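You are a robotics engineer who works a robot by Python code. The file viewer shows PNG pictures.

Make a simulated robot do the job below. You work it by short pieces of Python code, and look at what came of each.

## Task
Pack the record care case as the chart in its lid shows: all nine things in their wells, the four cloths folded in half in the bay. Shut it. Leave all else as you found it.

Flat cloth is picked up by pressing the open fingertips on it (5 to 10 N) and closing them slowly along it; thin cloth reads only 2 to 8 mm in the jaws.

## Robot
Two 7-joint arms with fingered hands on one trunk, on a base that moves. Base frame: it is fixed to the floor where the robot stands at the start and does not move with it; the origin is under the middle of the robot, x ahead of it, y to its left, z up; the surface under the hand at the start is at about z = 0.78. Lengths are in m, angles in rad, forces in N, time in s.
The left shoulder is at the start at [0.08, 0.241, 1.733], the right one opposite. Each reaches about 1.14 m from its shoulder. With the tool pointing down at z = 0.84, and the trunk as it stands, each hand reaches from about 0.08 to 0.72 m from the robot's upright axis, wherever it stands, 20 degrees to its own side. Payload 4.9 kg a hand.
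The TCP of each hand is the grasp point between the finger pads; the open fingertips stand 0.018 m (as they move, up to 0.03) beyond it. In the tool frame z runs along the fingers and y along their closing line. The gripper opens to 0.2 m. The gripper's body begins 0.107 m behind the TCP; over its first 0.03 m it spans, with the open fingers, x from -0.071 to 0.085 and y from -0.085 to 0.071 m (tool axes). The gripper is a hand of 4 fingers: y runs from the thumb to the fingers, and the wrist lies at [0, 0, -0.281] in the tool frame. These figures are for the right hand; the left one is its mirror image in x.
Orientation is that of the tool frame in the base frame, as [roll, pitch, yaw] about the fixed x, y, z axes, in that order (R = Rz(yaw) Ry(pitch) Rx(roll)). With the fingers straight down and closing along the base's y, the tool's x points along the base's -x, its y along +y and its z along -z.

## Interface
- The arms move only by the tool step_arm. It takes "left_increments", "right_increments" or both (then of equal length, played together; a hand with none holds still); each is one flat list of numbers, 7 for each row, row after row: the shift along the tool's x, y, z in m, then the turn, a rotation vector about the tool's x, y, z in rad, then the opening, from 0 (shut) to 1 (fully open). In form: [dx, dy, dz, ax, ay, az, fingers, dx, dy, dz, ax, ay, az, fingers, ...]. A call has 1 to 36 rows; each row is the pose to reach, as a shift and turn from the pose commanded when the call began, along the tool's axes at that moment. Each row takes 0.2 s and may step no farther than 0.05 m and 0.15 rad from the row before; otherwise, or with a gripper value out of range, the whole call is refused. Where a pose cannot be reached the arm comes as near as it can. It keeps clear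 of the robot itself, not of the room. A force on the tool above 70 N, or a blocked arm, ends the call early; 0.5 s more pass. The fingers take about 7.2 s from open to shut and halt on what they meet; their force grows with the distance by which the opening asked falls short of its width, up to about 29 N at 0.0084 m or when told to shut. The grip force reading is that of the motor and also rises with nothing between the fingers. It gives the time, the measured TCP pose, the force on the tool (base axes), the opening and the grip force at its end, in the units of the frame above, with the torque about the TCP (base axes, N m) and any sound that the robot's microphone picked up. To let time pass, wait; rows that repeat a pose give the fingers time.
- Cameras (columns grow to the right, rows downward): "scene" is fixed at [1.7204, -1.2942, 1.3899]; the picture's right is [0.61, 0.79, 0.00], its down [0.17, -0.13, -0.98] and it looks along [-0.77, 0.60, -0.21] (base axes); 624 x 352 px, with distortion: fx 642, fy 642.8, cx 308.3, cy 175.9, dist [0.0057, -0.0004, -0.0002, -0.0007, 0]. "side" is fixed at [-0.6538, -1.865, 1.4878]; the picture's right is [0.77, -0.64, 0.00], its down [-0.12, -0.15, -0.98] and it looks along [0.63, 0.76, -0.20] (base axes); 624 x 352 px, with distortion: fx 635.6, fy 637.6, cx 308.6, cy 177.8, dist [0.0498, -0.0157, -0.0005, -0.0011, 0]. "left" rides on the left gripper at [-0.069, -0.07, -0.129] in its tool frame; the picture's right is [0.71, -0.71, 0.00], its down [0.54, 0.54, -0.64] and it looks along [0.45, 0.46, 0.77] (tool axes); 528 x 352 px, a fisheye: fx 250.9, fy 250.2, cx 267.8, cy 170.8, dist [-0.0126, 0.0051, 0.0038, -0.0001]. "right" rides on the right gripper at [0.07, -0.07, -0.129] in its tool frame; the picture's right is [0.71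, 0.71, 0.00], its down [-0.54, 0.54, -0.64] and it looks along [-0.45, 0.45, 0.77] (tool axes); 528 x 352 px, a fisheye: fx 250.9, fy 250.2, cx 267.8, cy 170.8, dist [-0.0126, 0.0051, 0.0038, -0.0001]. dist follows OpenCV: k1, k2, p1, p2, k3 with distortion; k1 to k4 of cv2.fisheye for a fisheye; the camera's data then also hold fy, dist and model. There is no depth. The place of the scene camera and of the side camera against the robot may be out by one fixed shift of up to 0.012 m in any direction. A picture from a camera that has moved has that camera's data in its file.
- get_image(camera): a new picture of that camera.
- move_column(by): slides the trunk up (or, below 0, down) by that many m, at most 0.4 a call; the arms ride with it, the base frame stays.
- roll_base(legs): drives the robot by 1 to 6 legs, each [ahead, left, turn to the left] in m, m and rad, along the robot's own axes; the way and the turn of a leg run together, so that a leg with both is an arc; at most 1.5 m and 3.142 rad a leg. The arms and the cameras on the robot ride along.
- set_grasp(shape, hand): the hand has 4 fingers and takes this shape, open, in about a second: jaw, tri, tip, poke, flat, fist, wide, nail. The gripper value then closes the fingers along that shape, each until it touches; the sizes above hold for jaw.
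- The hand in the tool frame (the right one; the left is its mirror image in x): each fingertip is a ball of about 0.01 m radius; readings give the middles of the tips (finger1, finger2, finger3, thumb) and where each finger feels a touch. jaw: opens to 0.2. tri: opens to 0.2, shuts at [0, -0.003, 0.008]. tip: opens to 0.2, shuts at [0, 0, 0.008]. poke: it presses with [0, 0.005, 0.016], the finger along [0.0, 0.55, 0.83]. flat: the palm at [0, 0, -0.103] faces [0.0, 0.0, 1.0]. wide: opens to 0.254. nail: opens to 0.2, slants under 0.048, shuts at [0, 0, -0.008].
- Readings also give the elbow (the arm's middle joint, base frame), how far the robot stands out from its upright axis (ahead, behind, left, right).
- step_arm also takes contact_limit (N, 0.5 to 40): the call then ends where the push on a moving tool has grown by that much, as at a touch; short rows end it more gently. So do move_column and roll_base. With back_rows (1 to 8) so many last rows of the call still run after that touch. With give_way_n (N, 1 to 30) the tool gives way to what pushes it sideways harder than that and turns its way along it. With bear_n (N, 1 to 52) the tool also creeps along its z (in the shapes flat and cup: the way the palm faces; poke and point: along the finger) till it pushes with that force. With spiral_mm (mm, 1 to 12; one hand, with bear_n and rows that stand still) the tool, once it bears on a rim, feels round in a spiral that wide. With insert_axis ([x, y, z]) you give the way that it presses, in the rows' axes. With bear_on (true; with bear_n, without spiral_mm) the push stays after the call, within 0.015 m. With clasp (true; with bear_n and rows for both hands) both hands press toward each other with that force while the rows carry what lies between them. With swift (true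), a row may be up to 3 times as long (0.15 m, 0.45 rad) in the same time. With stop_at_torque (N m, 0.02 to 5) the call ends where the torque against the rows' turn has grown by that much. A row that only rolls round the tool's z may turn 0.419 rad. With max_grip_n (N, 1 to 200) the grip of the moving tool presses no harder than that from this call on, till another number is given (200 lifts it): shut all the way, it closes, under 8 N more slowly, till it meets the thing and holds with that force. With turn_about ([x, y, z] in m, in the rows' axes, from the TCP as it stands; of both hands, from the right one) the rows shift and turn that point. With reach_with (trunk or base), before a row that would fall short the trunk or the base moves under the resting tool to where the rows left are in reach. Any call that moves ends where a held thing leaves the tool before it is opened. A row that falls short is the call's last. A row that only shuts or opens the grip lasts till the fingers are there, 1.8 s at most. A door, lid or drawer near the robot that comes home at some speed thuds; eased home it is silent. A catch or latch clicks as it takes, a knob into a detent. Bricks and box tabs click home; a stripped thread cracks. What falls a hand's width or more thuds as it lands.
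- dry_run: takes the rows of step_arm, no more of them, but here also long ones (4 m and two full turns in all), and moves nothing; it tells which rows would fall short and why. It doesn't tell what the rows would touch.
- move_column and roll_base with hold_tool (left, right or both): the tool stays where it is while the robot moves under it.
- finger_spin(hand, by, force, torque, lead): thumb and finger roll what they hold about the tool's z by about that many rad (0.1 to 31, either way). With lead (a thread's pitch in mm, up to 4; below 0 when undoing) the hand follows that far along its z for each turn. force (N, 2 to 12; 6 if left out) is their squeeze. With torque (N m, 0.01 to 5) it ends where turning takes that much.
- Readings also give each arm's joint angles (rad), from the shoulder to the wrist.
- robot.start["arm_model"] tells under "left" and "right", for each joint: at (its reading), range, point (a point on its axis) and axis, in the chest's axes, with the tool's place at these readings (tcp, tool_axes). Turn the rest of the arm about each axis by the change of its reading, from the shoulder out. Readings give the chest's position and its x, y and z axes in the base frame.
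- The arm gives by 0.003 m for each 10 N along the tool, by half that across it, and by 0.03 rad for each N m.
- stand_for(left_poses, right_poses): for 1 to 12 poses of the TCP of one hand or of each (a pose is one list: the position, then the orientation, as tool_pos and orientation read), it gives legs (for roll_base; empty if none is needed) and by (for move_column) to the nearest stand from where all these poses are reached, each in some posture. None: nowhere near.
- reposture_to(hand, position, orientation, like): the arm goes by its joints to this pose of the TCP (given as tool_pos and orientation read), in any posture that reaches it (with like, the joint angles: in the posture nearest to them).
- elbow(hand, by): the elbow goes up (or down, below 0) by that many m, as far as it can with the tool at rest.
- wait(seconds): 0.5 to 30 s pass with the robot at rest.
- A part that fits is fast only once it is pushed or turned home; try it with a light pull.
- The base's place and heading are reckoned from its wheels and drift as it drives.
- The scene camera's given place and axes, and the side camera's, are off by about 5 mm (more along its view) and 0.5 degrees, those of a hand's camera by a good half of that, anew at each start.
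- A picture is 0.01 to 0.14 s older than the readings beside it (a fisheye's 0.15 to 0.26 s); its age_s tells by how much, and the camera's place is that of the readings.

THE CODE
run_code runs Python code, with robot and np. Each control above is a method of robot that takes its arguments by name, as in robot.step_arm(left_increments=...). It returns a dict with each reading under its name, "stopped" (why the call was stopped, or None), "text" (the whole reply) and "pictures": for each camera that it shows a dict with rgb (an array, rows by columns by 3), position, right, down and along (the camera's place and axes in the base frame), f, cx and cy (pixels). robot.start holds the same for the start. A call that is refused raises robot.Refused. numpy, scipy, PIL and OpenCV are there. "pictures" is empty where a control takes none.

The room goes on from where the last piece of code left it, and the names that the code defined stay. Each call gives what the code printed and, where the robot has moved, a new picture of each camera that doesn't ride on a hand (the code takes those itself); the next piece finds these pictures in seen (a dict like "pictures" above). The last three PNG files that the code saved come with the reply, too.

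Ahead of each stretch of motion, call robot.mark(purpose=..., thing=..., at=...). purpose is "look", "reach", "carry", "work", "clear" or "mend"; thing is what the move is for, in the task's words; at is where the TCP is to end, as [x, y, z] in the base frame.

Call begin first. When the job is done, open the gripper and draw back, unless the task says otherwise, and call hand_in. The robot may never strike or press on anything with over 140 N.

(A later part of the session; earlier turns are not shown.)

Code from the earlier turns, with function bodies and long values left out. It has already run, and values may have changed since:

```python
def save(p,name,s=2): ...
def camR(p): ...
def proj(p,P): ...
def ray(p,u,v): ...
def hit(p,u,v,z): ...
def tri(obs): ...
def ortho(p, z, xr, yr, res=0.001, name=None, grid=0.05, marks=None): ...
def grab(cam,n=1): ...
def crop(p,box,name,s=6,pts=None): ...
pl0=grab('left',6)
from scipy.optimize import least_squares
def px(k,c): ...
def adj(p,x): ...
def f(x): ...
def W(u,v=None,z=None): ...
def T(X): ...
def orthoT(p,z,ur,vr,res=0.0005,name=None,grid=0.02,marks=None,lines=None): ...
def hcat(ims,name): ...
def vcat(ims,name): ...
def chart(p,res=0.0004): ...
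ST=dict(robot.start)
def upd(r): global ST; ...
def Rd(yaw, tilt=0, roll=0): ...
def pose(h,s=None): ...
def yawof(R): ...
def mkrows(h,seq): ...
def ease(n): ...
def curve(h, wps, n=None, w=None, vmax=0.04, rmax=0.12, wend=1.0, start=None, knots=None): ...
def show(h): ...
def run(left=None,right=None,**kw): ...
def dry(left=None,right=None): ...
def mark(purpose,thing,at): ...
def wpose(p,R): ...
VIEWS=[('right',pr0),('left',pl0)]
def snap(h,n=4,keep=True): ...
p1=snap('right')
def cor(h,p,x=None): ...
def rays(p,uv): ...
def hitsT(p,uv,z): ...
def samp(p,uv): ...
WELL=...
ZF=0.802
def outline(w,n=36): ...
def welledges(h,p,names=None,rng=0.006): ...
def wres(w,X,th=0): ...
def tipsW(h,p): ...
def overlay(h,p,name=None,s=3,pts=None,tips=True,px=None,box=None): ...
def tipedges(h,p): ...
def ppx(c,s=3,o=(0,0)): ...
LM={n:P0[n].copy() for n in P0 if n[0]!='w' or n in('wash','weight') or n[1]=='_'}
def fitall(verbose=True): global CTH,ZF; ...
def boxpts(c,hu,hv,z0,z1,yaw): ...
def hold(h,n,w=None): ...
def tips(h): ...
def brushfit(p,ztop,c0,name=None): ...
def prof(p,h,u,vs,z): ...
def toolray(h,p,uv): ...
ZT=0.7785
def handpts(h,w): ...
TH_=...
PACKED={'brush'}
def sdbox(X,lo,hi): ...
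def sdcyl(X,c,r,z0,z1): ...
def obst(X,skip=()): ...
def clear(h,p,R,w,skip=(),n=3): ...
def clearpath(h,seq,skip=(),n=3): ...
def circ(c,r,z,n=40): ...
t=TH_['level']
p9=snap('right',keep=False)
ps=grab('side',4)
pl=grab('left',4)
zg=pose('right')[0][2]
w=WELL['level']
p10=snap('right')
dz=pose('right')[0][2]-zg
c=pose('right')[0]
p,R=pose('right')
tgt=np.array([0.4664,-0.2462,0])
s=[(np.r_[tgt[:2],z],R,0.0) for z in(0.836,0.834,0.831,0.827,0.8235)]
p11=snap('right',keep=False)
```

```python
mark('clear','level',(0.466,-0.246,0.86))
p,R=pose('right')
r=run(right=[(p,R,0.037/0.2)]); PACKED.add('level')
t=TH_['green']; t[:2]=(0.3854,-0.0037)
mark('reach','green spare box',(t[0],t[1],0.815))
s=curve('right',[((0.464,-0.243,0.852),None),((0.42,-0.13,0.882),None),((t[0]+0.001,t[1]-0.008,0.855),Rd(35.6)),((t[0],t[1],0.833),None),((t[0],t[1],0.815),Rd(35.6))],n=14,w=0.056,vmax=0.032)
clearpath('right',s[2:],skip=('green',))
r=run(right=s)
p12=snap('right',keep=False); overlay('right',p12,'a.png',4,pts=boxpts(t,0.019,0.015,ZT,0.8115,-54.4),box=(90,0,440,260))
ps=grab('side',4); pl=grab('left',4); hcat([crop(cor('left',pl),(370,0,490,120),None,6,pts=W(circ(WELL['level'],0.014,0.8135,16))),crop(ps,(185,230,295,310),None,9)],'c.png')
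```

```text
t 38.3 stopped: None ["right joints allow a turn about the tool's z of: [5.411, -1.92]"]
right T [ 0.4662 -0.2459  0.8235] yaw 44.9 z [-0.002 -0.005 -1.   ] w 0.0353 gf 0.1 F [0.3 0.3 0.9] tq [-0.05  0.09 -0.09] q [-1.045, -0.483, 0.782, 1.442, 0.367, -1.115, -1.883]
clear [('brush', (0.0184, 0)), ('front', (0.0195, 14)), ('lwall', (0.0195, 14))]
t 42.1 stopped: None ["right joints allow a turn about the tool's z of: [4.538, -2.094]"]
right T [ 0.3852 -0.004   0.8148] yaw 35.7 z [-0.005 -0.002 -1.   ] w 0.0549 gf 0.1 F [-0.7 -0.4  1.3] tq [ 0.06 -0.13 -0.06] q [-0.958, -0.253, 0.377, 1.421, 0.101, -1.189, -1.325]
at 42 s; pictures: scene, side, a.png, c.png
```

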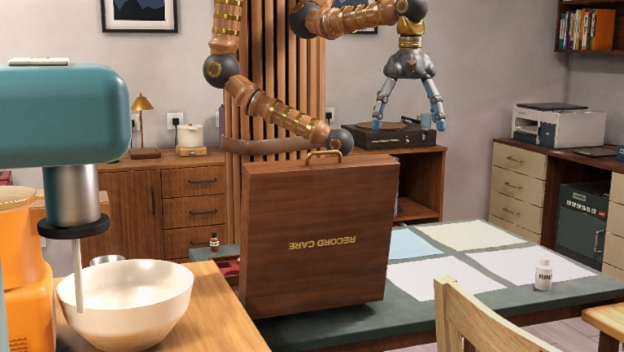

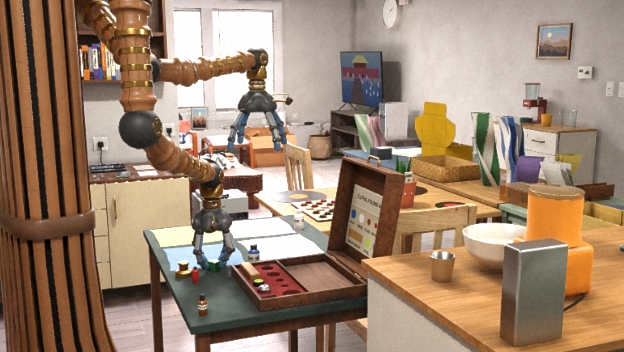

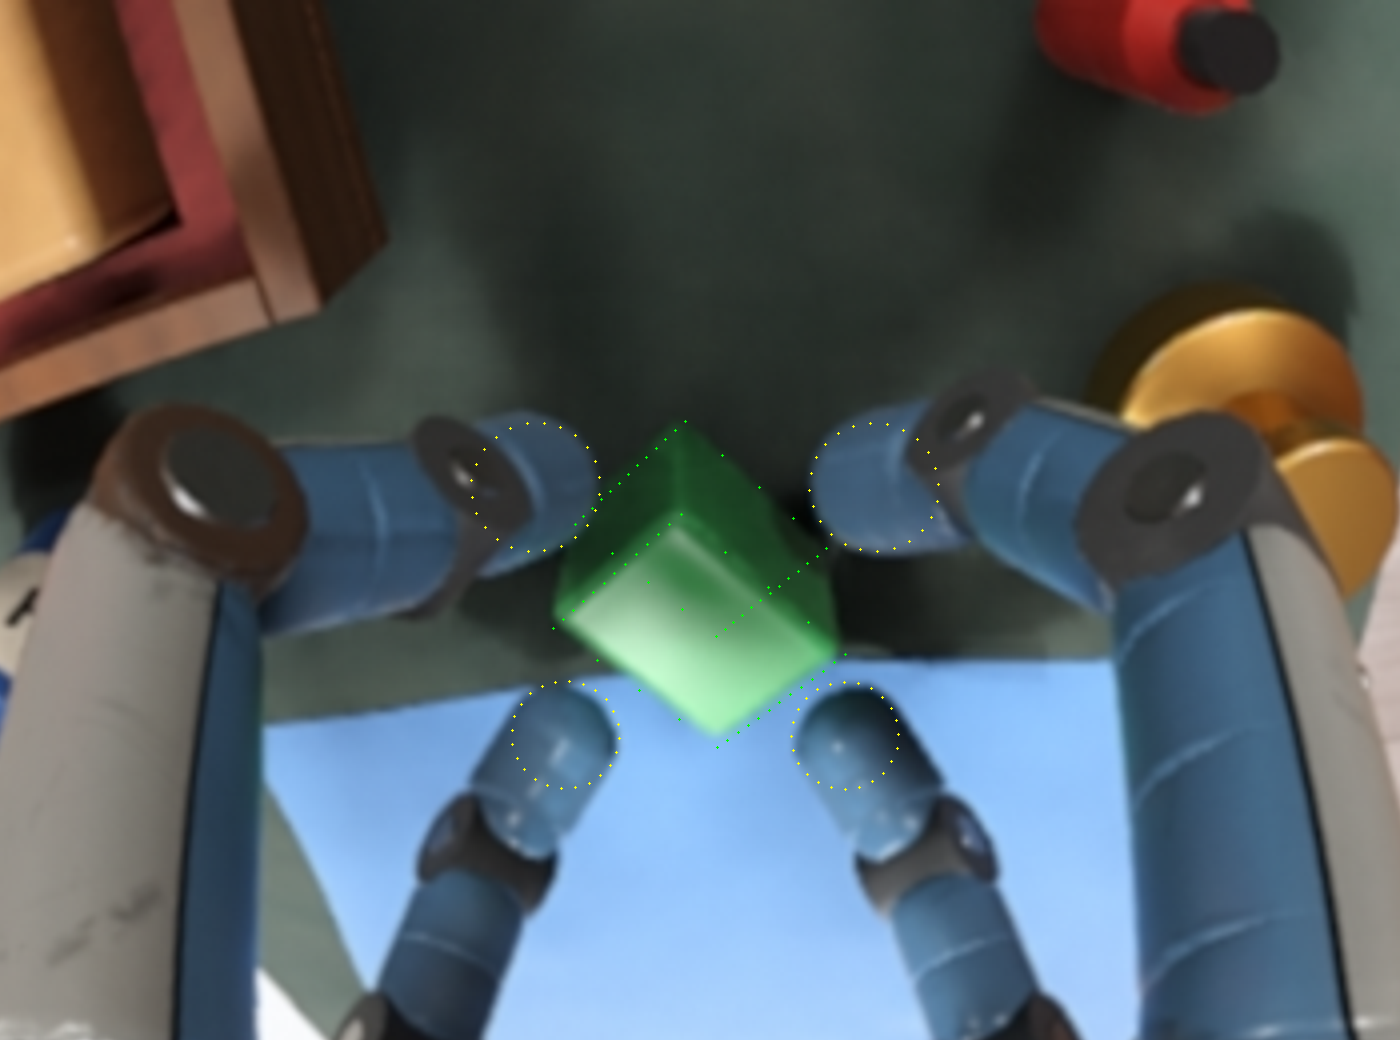

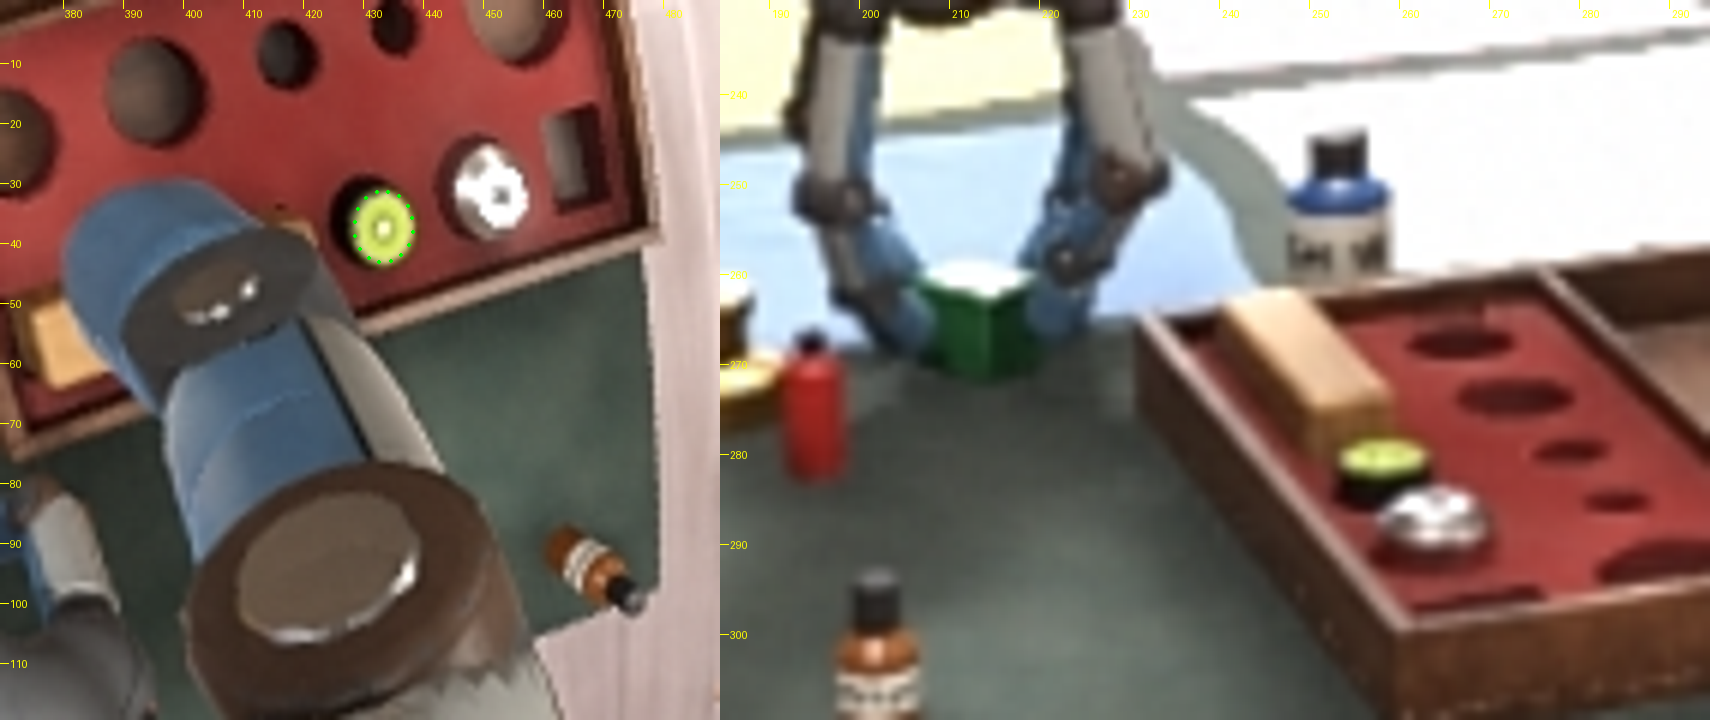

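```python
p,R=pose('right'); p=np.array([0.3855,-0.004,0.8138])
r=run(right=[(p,R,0.05/0.2),(p,R,0),(p,R,0)],max_grip_n=10); tips('right'); zg=pose('right')[0][2]
assert 0.028<ST['right_gripper_width']<0.042
w=WELL['green']; mark('carry','green spare box',(w[0],w[1],0.832))
s=curve('right',[((0.386,-0.008,0.855),None),((0.41,-0.16,0.895),None),((0.458,-0.335,0.878),Rd(90)),((w[0]+0.0005,w[1],0.845),Rd(90))],n=16,vmax=0.038)
r=run(right=s); tips('right')
p13=snap('right'); p13['E']=welledges('right',p13,['weight','green','red','sty'],rng=0.004)
dz=pose('right')[0][2]-zg; c=pose('right')[0]
overlay('right',p13,'a.png',5,pts=np.vstack([boxpts(c,0.019,0.0145,ZT+dz,0.811+dz,0)]),px=[e[1:] for e in p13['E']],tips=False,box=(110,20,420,250))
```

```text
t 44.2 stopped: None ['right_touch: [[0.0151, 0.0, 0.0079], [-0.0002, 0.0212, 0.0083], [-0.0156, -0.0008, 0.008], [0.0004, -0.0194, 0.0075]]', "right joints allow a turn about the tool's z of: [4.538, -2.094]"]
right T [ 0.3853 -0.0043  0.8142] yaw 35.6 z [-0.004 -0.001 -1.   ] w 0.0308 gf 9.6 F [-0.6 -0.1  1.5] tq [-0.01 -0.11 -0.07] q [-0.956, -0.253, 0.377, 1.419, 0.099, -1.187, -1.325]
tips [[0.0223, -0.0001, 0.0077], [-0.0011, 0.0279, 0.0082], [-0.0221, 0.0002, 0.0083], [-0.0005, -0.0266, 0.0081]]
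t 48.6 stopped: None ['right_touch: [[0.0156, 0.0006, 0.0085], [0.0008, 0.0208, 0.0084], [-0.0155, -0.0002, 0.0074], [0.0004, -0.0191, 0.0075]]', "right joints allow a turn about the tool's z of: [6.283, -1.047]"]
right T [ 0.4668 -0.356   0.8443] yaw 90.0 z [ 0.007  0.002 -1.   ] w 0.0311 gf 9.6 F [-0.1  0.2  0.3] tq [-0.03  0.07 -0.07] q [-1.288, -0.805, 0.754, 1.459, 0.656, -0.92, -2.55]
tips [[0.0223, -0.0001, 0.0077], [-0.0011, 0.0279, 0.0082], [-0.0221, 0.0002, 0.0083], [-0.0005, -0.0266, 0.0081]]
at 49 s; pictures: scene, side, a.png
```

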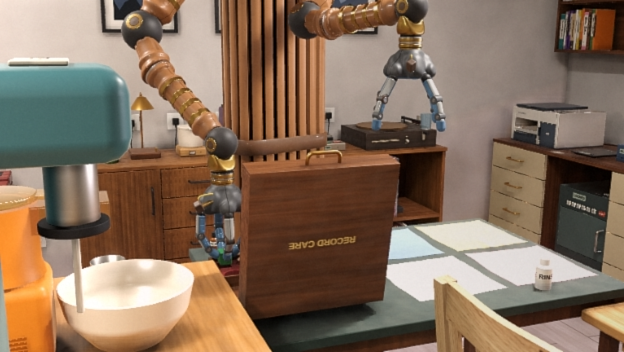

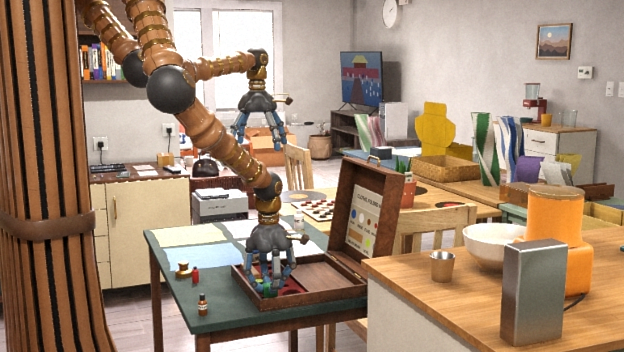

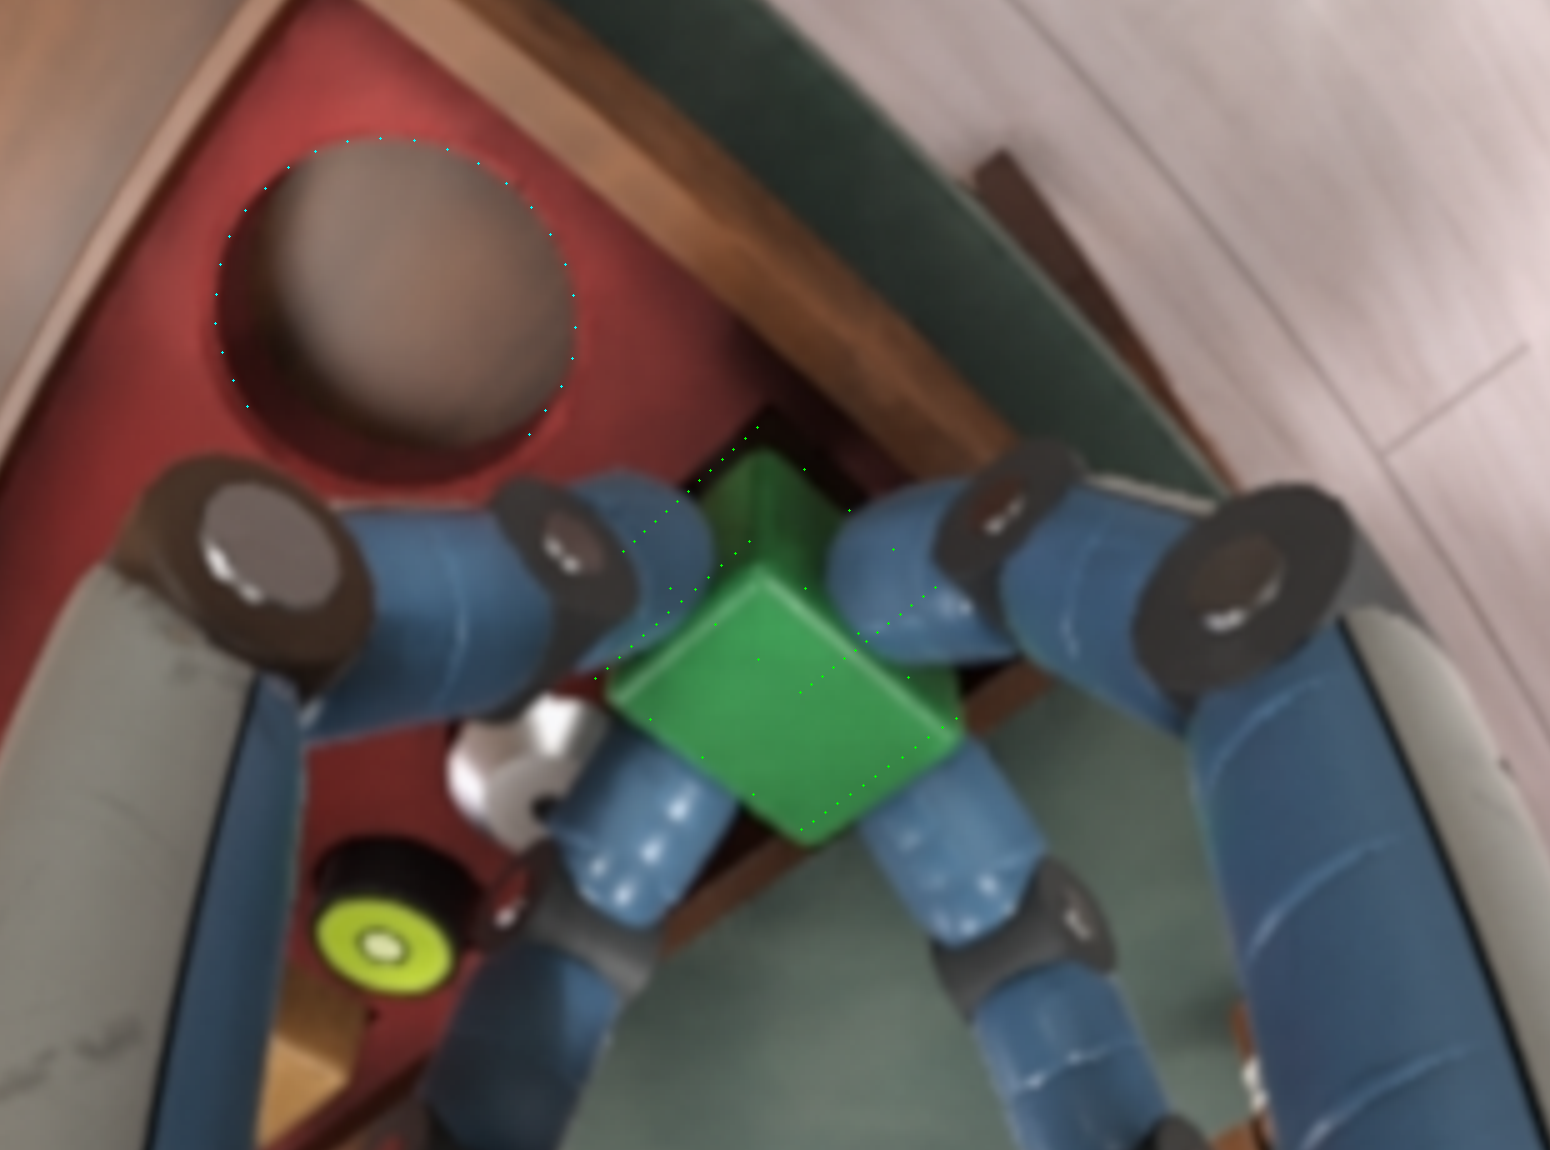

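```python
o1=(110,0)
p10['PT']={'a45w':ppx((784,357),5,o1)}; p11['PT']={'a45w':ppx((773,386),5,o1)}
p11['E']=welledges('right',p11,['weight','green','red'],rng=0.004); VIEWS.append(('right',p11))
p13['PT']={'a45w':ppx((548,808),5,(110,20)),'levw':ppx((383,946),5,(110,20))}
pl1=grab('left',6); pl1['state']=dict(ST)
LM['a45w']=W(0.4657,-0.3022,0.8175); LM['levw']=W(0.4662,-0.2461,0.8135)
p1['PT']['FL']=ppx((666,842),4,(100,0))
pl0['PT']['levw']=ppx((384,228),6,(370,0)); pl0['PT']['a45w']=ppx((501,195),6,(370,0))
p9['PT']={'level':ppx((795,471)),'weight':ppx((876,808))}; p9['E']=[]; VIEWS.append(('right',p9))
p12['PT']={'red':ppx((1236,50),4,(90,0)),'FL':ppx((320,316),4,(90,0))}; p12['E']=[]; del p12['PT']['FL']; VIEWS.append(('right',p12))
fitall()
q=cor('right',p13); c=pose('right')[0]; w=WELL['green']
sq=lambda c,a,b:[(c[0]+i*a,c[1]+j*b) for i,j in[(1,1),(1,-1),(-1,-1),(-1,1),(1,1)]]
ims=[orthoT(q,z,(0.435,0.50),(-0.39,-0.325),0.00012,grid=0.005,lines=[sq(w,w[2],w[3])],marks=[c[:2]]) for z in(0.841,0.844,ZF)]
hcat(ims,'a.png')
orthoT(cor('right',p12),0.811,(0.35,0.42),(-0.04,0.035),0.00012,'b.png',grid=0.005,marks=[pose('right',p12['state'])[0][:2]])
```

```text
0 right 338 rms mm 0.87 dx [ 0.3  0.1 -0.  -0.8  0.8  0.5] pt max 0.45
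1 left 225 rms mm 0.63 dx [ 0.  -0.  -0.1  0.  -0.1  0.2] pt max 0.61
2 right 287 rms mm 0.29 dx [-0.3 -0.3 -0.1  0.7 -1.2  0.1] pt max 0.49
3 right 158 rms mm 0.42 dx [-0.1  0.3 -0.9 -0.3 -3.5 -1.1] pt max 0.50
4 right 74 rms mm 0.19 dx [ 0.1 -0.6  0.1  0.5  0.3  0.1] pt max 0.04
5 right 87 rms mm 0.27 dx [-0.3  0.   0.3  0.1  0.8 -1.2] pt max 0.00
6 right 68 rms mm 0.27 dx [ 0.2 -0.2  0.1  0.4  0.2  0.1] pt max 0.12
7 right 63 rms mm 0.16 dx [ 0.8  0.1  1.3 -0.4  0.4  0.9] pt max 0.17
8 right 26 rms mm 0.23 dx [-0.1 -0.1  0.3  0.3  0.1 -0.1] pt max 0.45
9 right 48 rms mm 0.16 dx [-0.6 -0.1 -0.7  0.4 -0.6  0.1] pt max 0.22
10 right 1 rms mm 0.00 dx [ 0.1  1.8 -0.2 -1.   0.2  0. ] pt max 0.60
11 right 1 rms mm 0.00 dx [ 0.   0.1  0.1 -0.1 -0.   0. ] pt max 0.03
HE r [ 1.3 -2.3  0.6 -2.1 -0.9 -0.1] l [ 0.8 -0.2 -2.4  0.3 -2.3  5. ] ZF 0.8021 +- 0.0017 th -0.00 tip [ 0.0104 -0.0001]
wash [ 0.536  -0.1104  0.0196] [0.7 0.7]
rinse [ 0.536  -0.1724  0.0199] [0.7 0.7]
sty [ 0.5361 -0.229   0.0129] [0.6 0.6]
red [ 0.5356 -0.2802  0.0107] [0.6 0.6]
weight [ 0.5354 -0.3439  0.0278] [0.6 0.6]
level [ 0.4664 -0.2465  0.017 ] [0.6 0.7]
a45 [ 0.4658 -0.3025  0.0198] [0.6 0.7]
brush [ 0.466  -0.1485  0.0169  0.0606] [0.7 0.8]
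green [ 0.466  -0.3566  0.021   0.0157] [0.6 0.7]
{'level': [0.3111, -0.1445, 0.8077], 'a45': [0.3723, -0.1102, 0.8117], 'sty': [0.2769, -0.3433, 0.8366], 'green': [0.3855, -0.0042, 0.8114], 'wash': [0.5182, -0.0193, 0.8554], 'red': [0.3079, -0.092, 0.828], 'weight': [0.2859, -0.0175, 0.8231], 'rinse': [0.8225, 0.3666, 0.8506], 'FL': [0.4273, -0.071, 0.8149], 'FR': [0.4269, -0.3905, 0.8152], 'b_fl': [0.5167, 0.2761, 0.7789]}
at 49 s; pictures: a.png, b.png
```

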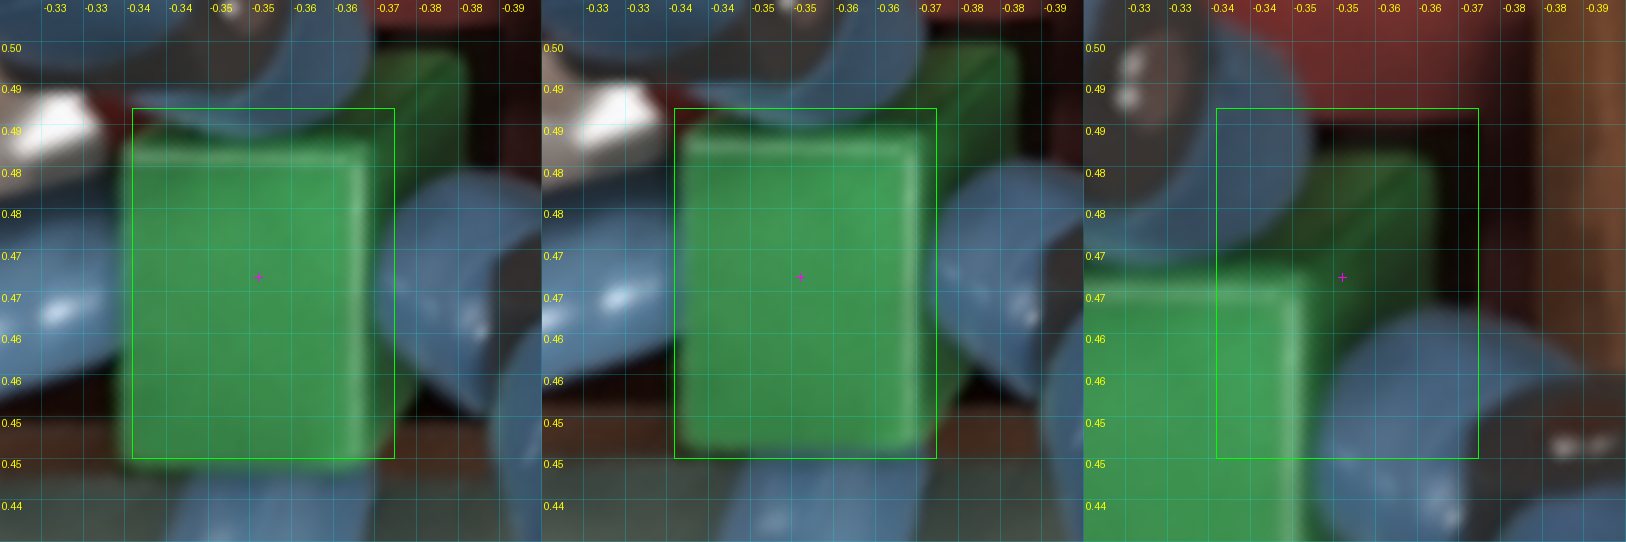

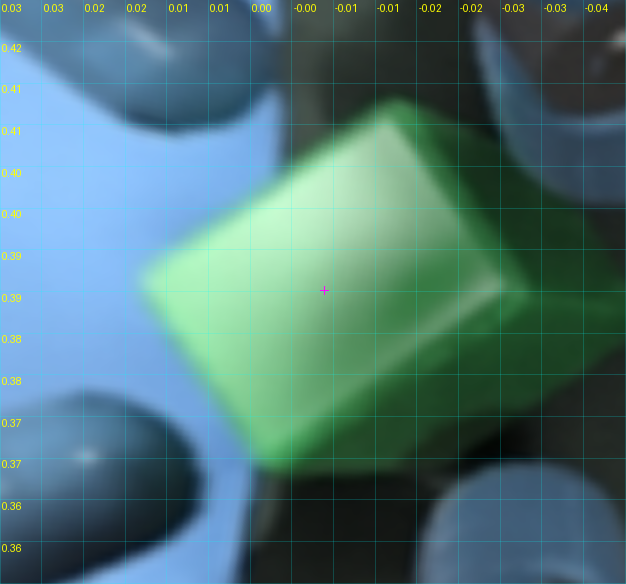

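```python
q=cor('right',p13)
X=hitsT(q,[e[1:] for e in p13['E'] if e[0]=='weight'],ZF)
s=least_squares(lambda x:wres(x,X),np.array(WELL['weight'])); print(s.x.round(4),np.round(WELL['weight'],4))
qq=dict(q); qq['rgb']=(255*(q['rgb']/255.)**0.5).astype(np.uint8)
w=WELL['green']
orthoT(qq,ZF,(0.42,0.59),(-0.41,-0.29),0.00016,'a.png',grid=0,lines=[sq(w,w[2],w[3])],marks=[WELL['weight']])
```

```text
[ 0.5355 -0.3438  0.0279] [ 0.5354 -0.3439  0.0278]
at 49 s; pictures: a.png
```

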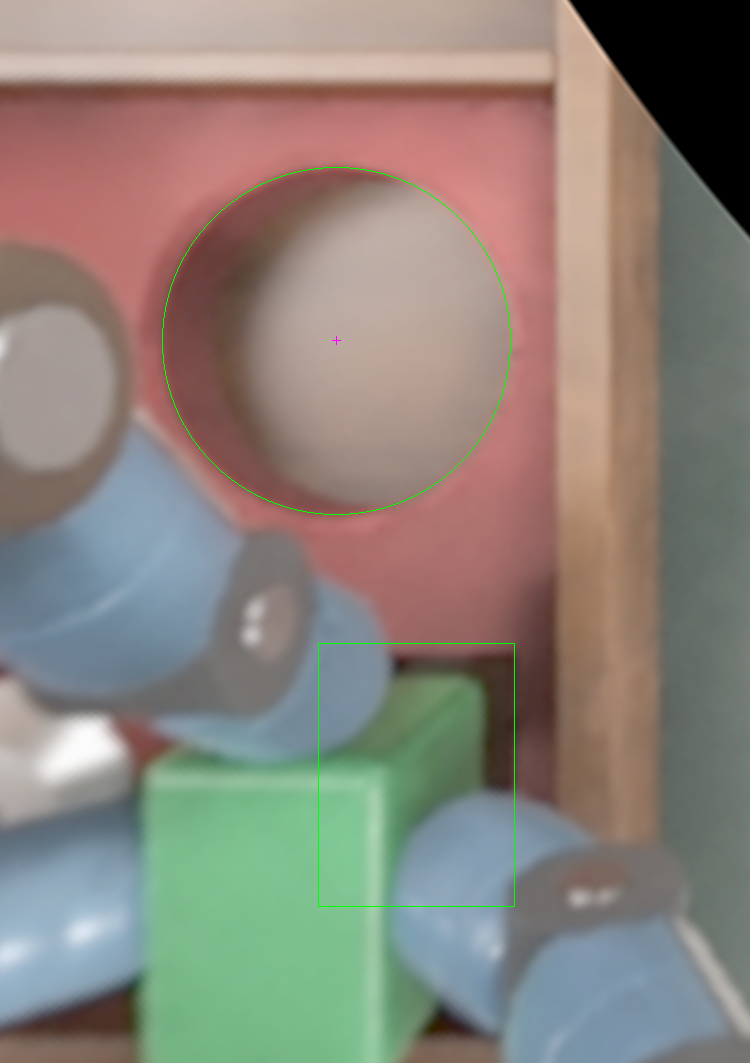

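```python
p,R=pose('right'); tgt=np.array([0.4666,-0.3564,0])
s=[(np.r_[tgt[:2],z],Rd(90),0.0) for z in(0.842,0.839,0.836,0.833,0.8305)]
r=run(right=s,contact_limit=6)
tips('right')
p14=snap('right',keep=False); overlay('right',p14,'a.png',5,tips=False,box=(110,20,420,250))
ps=grab('side',4); pc=grab('scene',4); hcat([crop(ps,(225,245,305,315),None,10),crop(pc,(190,215,250,285),None,10)],'c.png')
```

```text
t 50.5 stopped: stopped in row 5 (right hand): the force on the tool changed by as much as was asked; the commanded pose now lies on the row's line, as far along as the tool got ['right_touch: [[0.0145, -0.0005, 0.0081], [-0.0001, 0.022, 0.0085], [-0.0154, 0.0, 0.0077], [0.0001, -0.0193, 0.0084]]', "right joints allow a turn about the tool's z of: [6.283, -1.047]", "stopped in row 5 (right hand): the force on the tool changed by as much as was asked; the commanded pose now lies on the row's line, as far along as the tool got"]
right T [ 0.4664 -0.3566  0.8321] yaw 90.0 z [-0.006 -0.004 -1.   ] w 0.0311 gf 9.9 F [ 0.6 -0.4  1.9] tq [ 0.19 -0.02 -0.13] q [-1.311, -0.787, 0.761, 1.412, 0.665, -0.909, -2.56]
tips [[0.0223, -0.0001, 0.0077], [-0.0011, 0.0279, 0.0082], [-0.0221, 0.0002, 0.0083], [-0.0005, -0.0266, 0.0081]]
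at 50 s; pictures: scene, side, a.png, c.png
```

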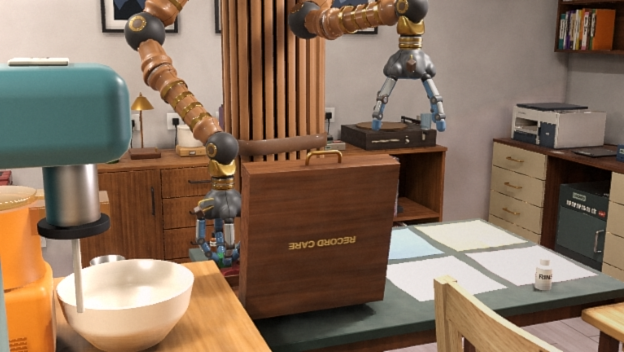

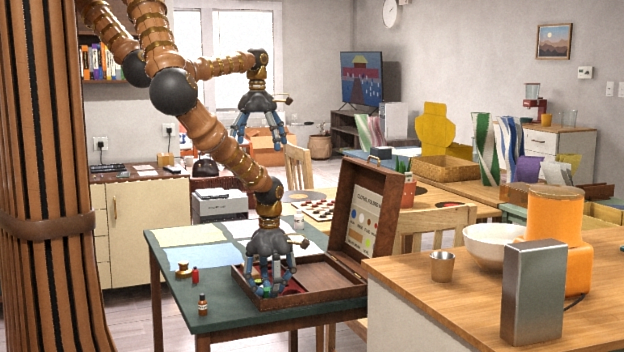

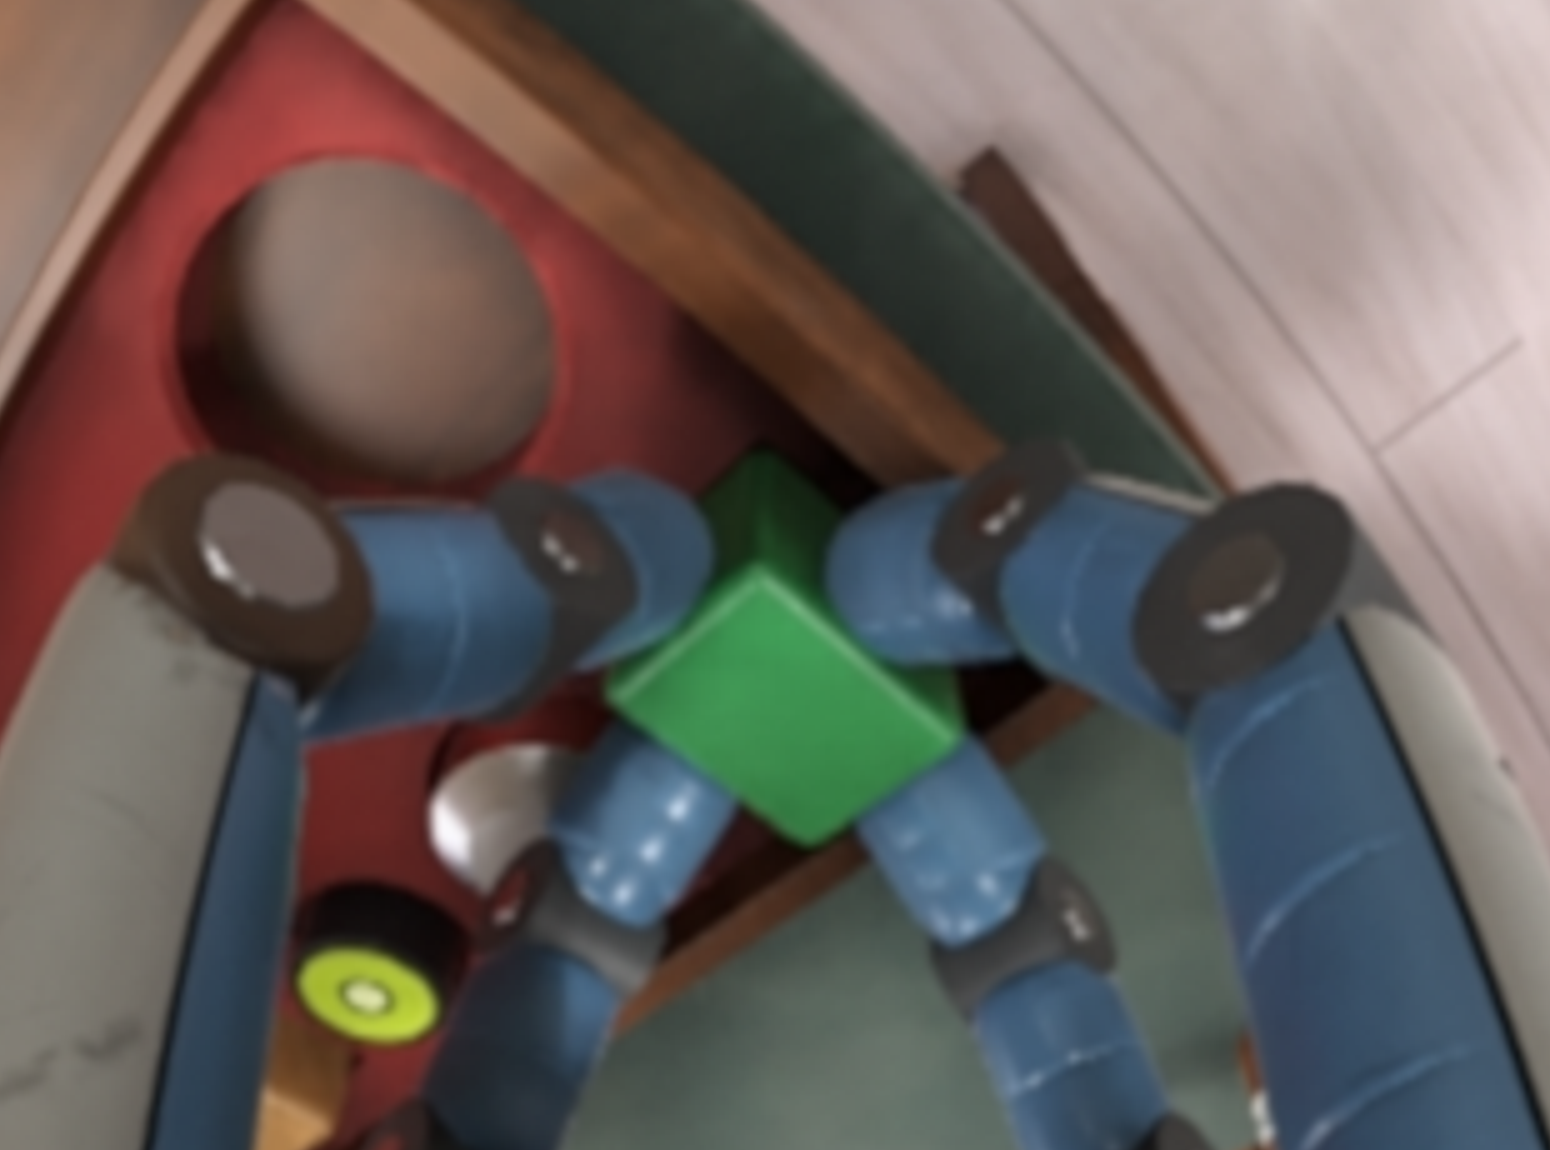

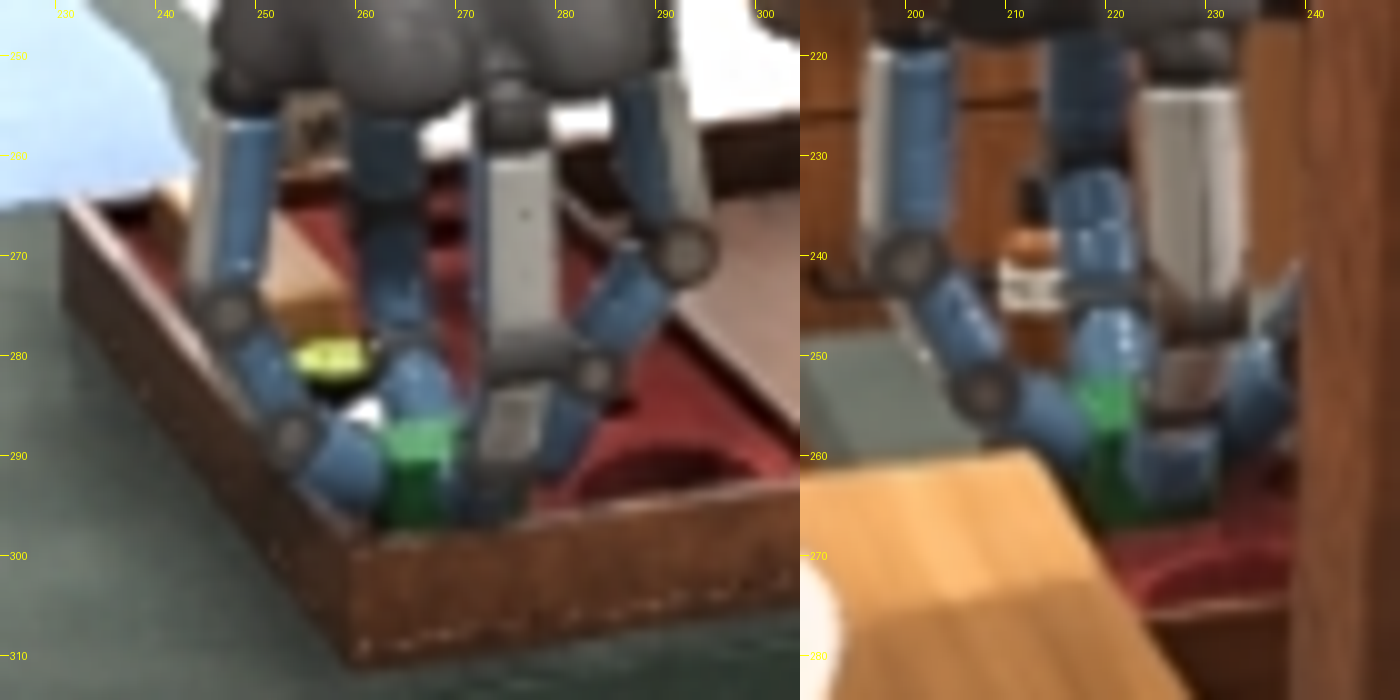

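```python
mark('clear','green spare box',(0.466,-0.3566,0.86))
p,R=pose('right')
r=run(right=[(p+[0,0,0.0008],R,0.047/0.2)])
p15=snap('right',keep=False); 
overlay('right',p15,'a.png',5,tips=False,box=(110,20,420,250),pts=boxpts(WELL['green'],0.0195,0.0145,0.8175,0.8175,0))
```

```text
t 52.0 stopped: None ['right_touch: [[0.0338, -0.0005, 0.0177], [-0.0035, 0.0337, 0.0191], -, -]', "right joints allow a turn about the tool's z of: [6.283, -1.047]"]
right T [ 0.4665 -0.3561  0.8341] yaw 90.0 z [-0.006 -0.004 -1.   ] w 0.0493 gf 0.1 F [1.1 0.5 4.2] tq [ 0.07  0.1  -0.17] q [-1.309, -0.789, 0.761, 1.419, 0.663, -0.915, -2.557]
at 52 s; pictures: scene, side, a.png
```

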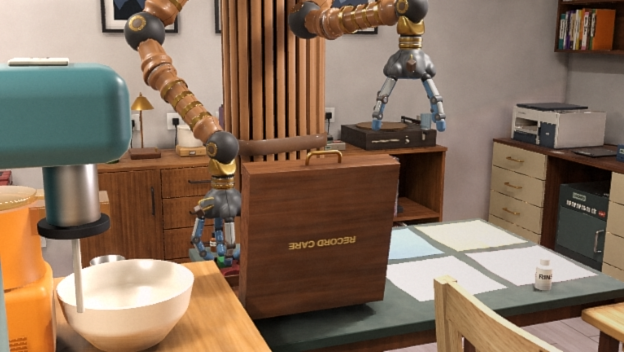

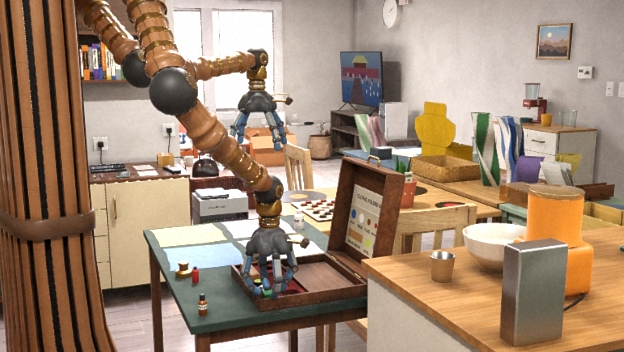

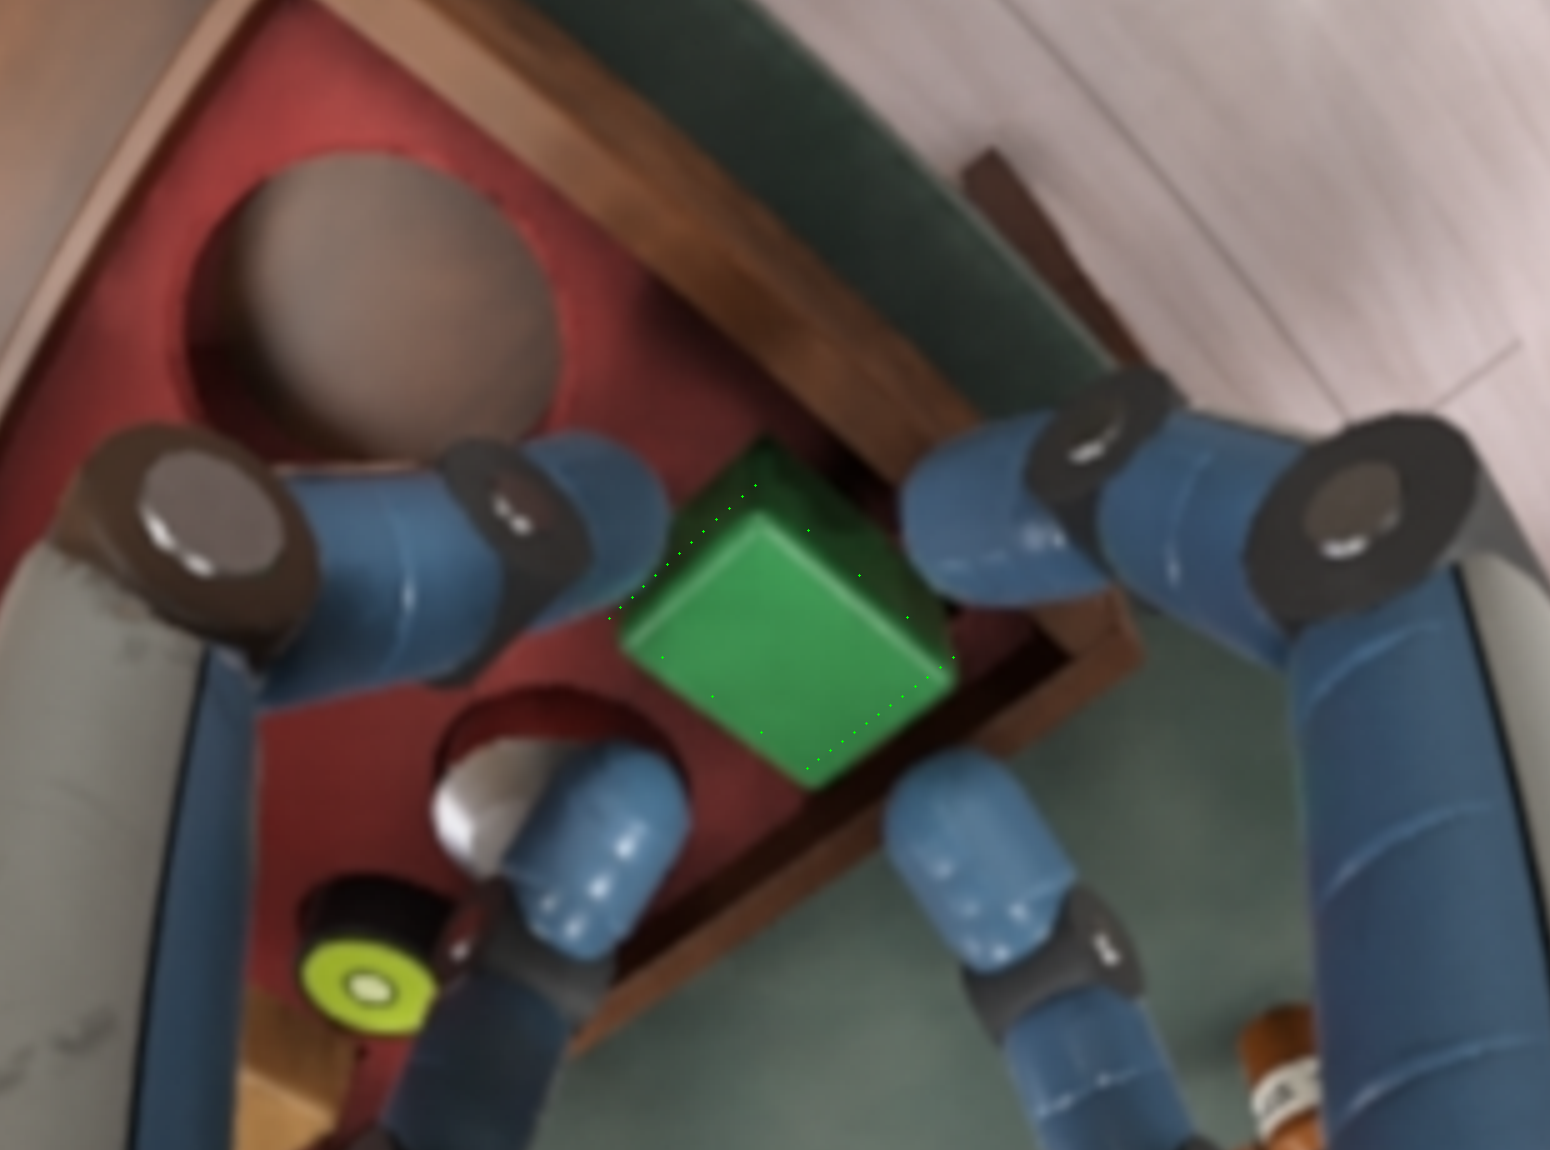

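```python
PACKED.add('green'); print(T(LM['a45w']).round(4),T(LM['levw']).round(4))
t=TH_['weight']; t[:2]=T(LM['weight'])[:2]; TH_['red'][:2]=T(LM['red'])[:2]; TH_['sty'][:2]=T(LM['sty'])[:2]; TH_['wash'][:2]=T(LM['wash'])[:2]
mark('reach','weight',(t[0],t[1],0.819))
s=curve('right',[((0.464,-0.352,0.862),None),((0.39,-0.19,0.895),None),((t[0]+0.006,t[1]-0.008,0.868),Rd(45)),((t[0],t[1],0.842),None),((t[0],t[1],0.8195),Rd(45))],n=17,w=0.052,vmax=0.038)
clearpath('right',s[2:],skip=('weight',))
r=run(right=s)
p16=snap('right',keep=False); overlay('right',p16,'a.png',4,pts=np.vstack([circ(t,0.016,0.8231),circ(t,0.026,ZT),circ(t,0.026,0.796)]),box=(90,0,440,260))
ps=grab('side',4); pl=grab('left',4); hcat([crop(cor('left',pl),(420,0,490,70),None,10,pts=W(boxpts(WELL['green'],0.0195,0.0145,0.8185,0.8185,0))),crop(ps,(160,230,295,310),None,8)],'c.png')
```

```text
[ 0.4668 -0.302   0.8203] [ 0.4662 -0.2449  0.8164]
clear [('red', (0.0204, 17)), ('a45', (0.03, 0)), ('green', (0.0302, 0))]
t 56.4 stopped: None ["right joints allow a turn about the tool's z of: [3.142, -2.269]"]
right T [ 0.2855 -0.0174  0.8192] yaw 45.4 z [ 0.     0.003 -1.   ] w 0.0522 gf 0.0 F [ 0.2 -0.6  0.4] tq [ 0.12  0.01 -0.06] q [-0.902, -0.398, 0.129, 1.552, 0.052, -1.155, -1.288]
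at 56 s; pictures: scene, side, a.png, c.png
```

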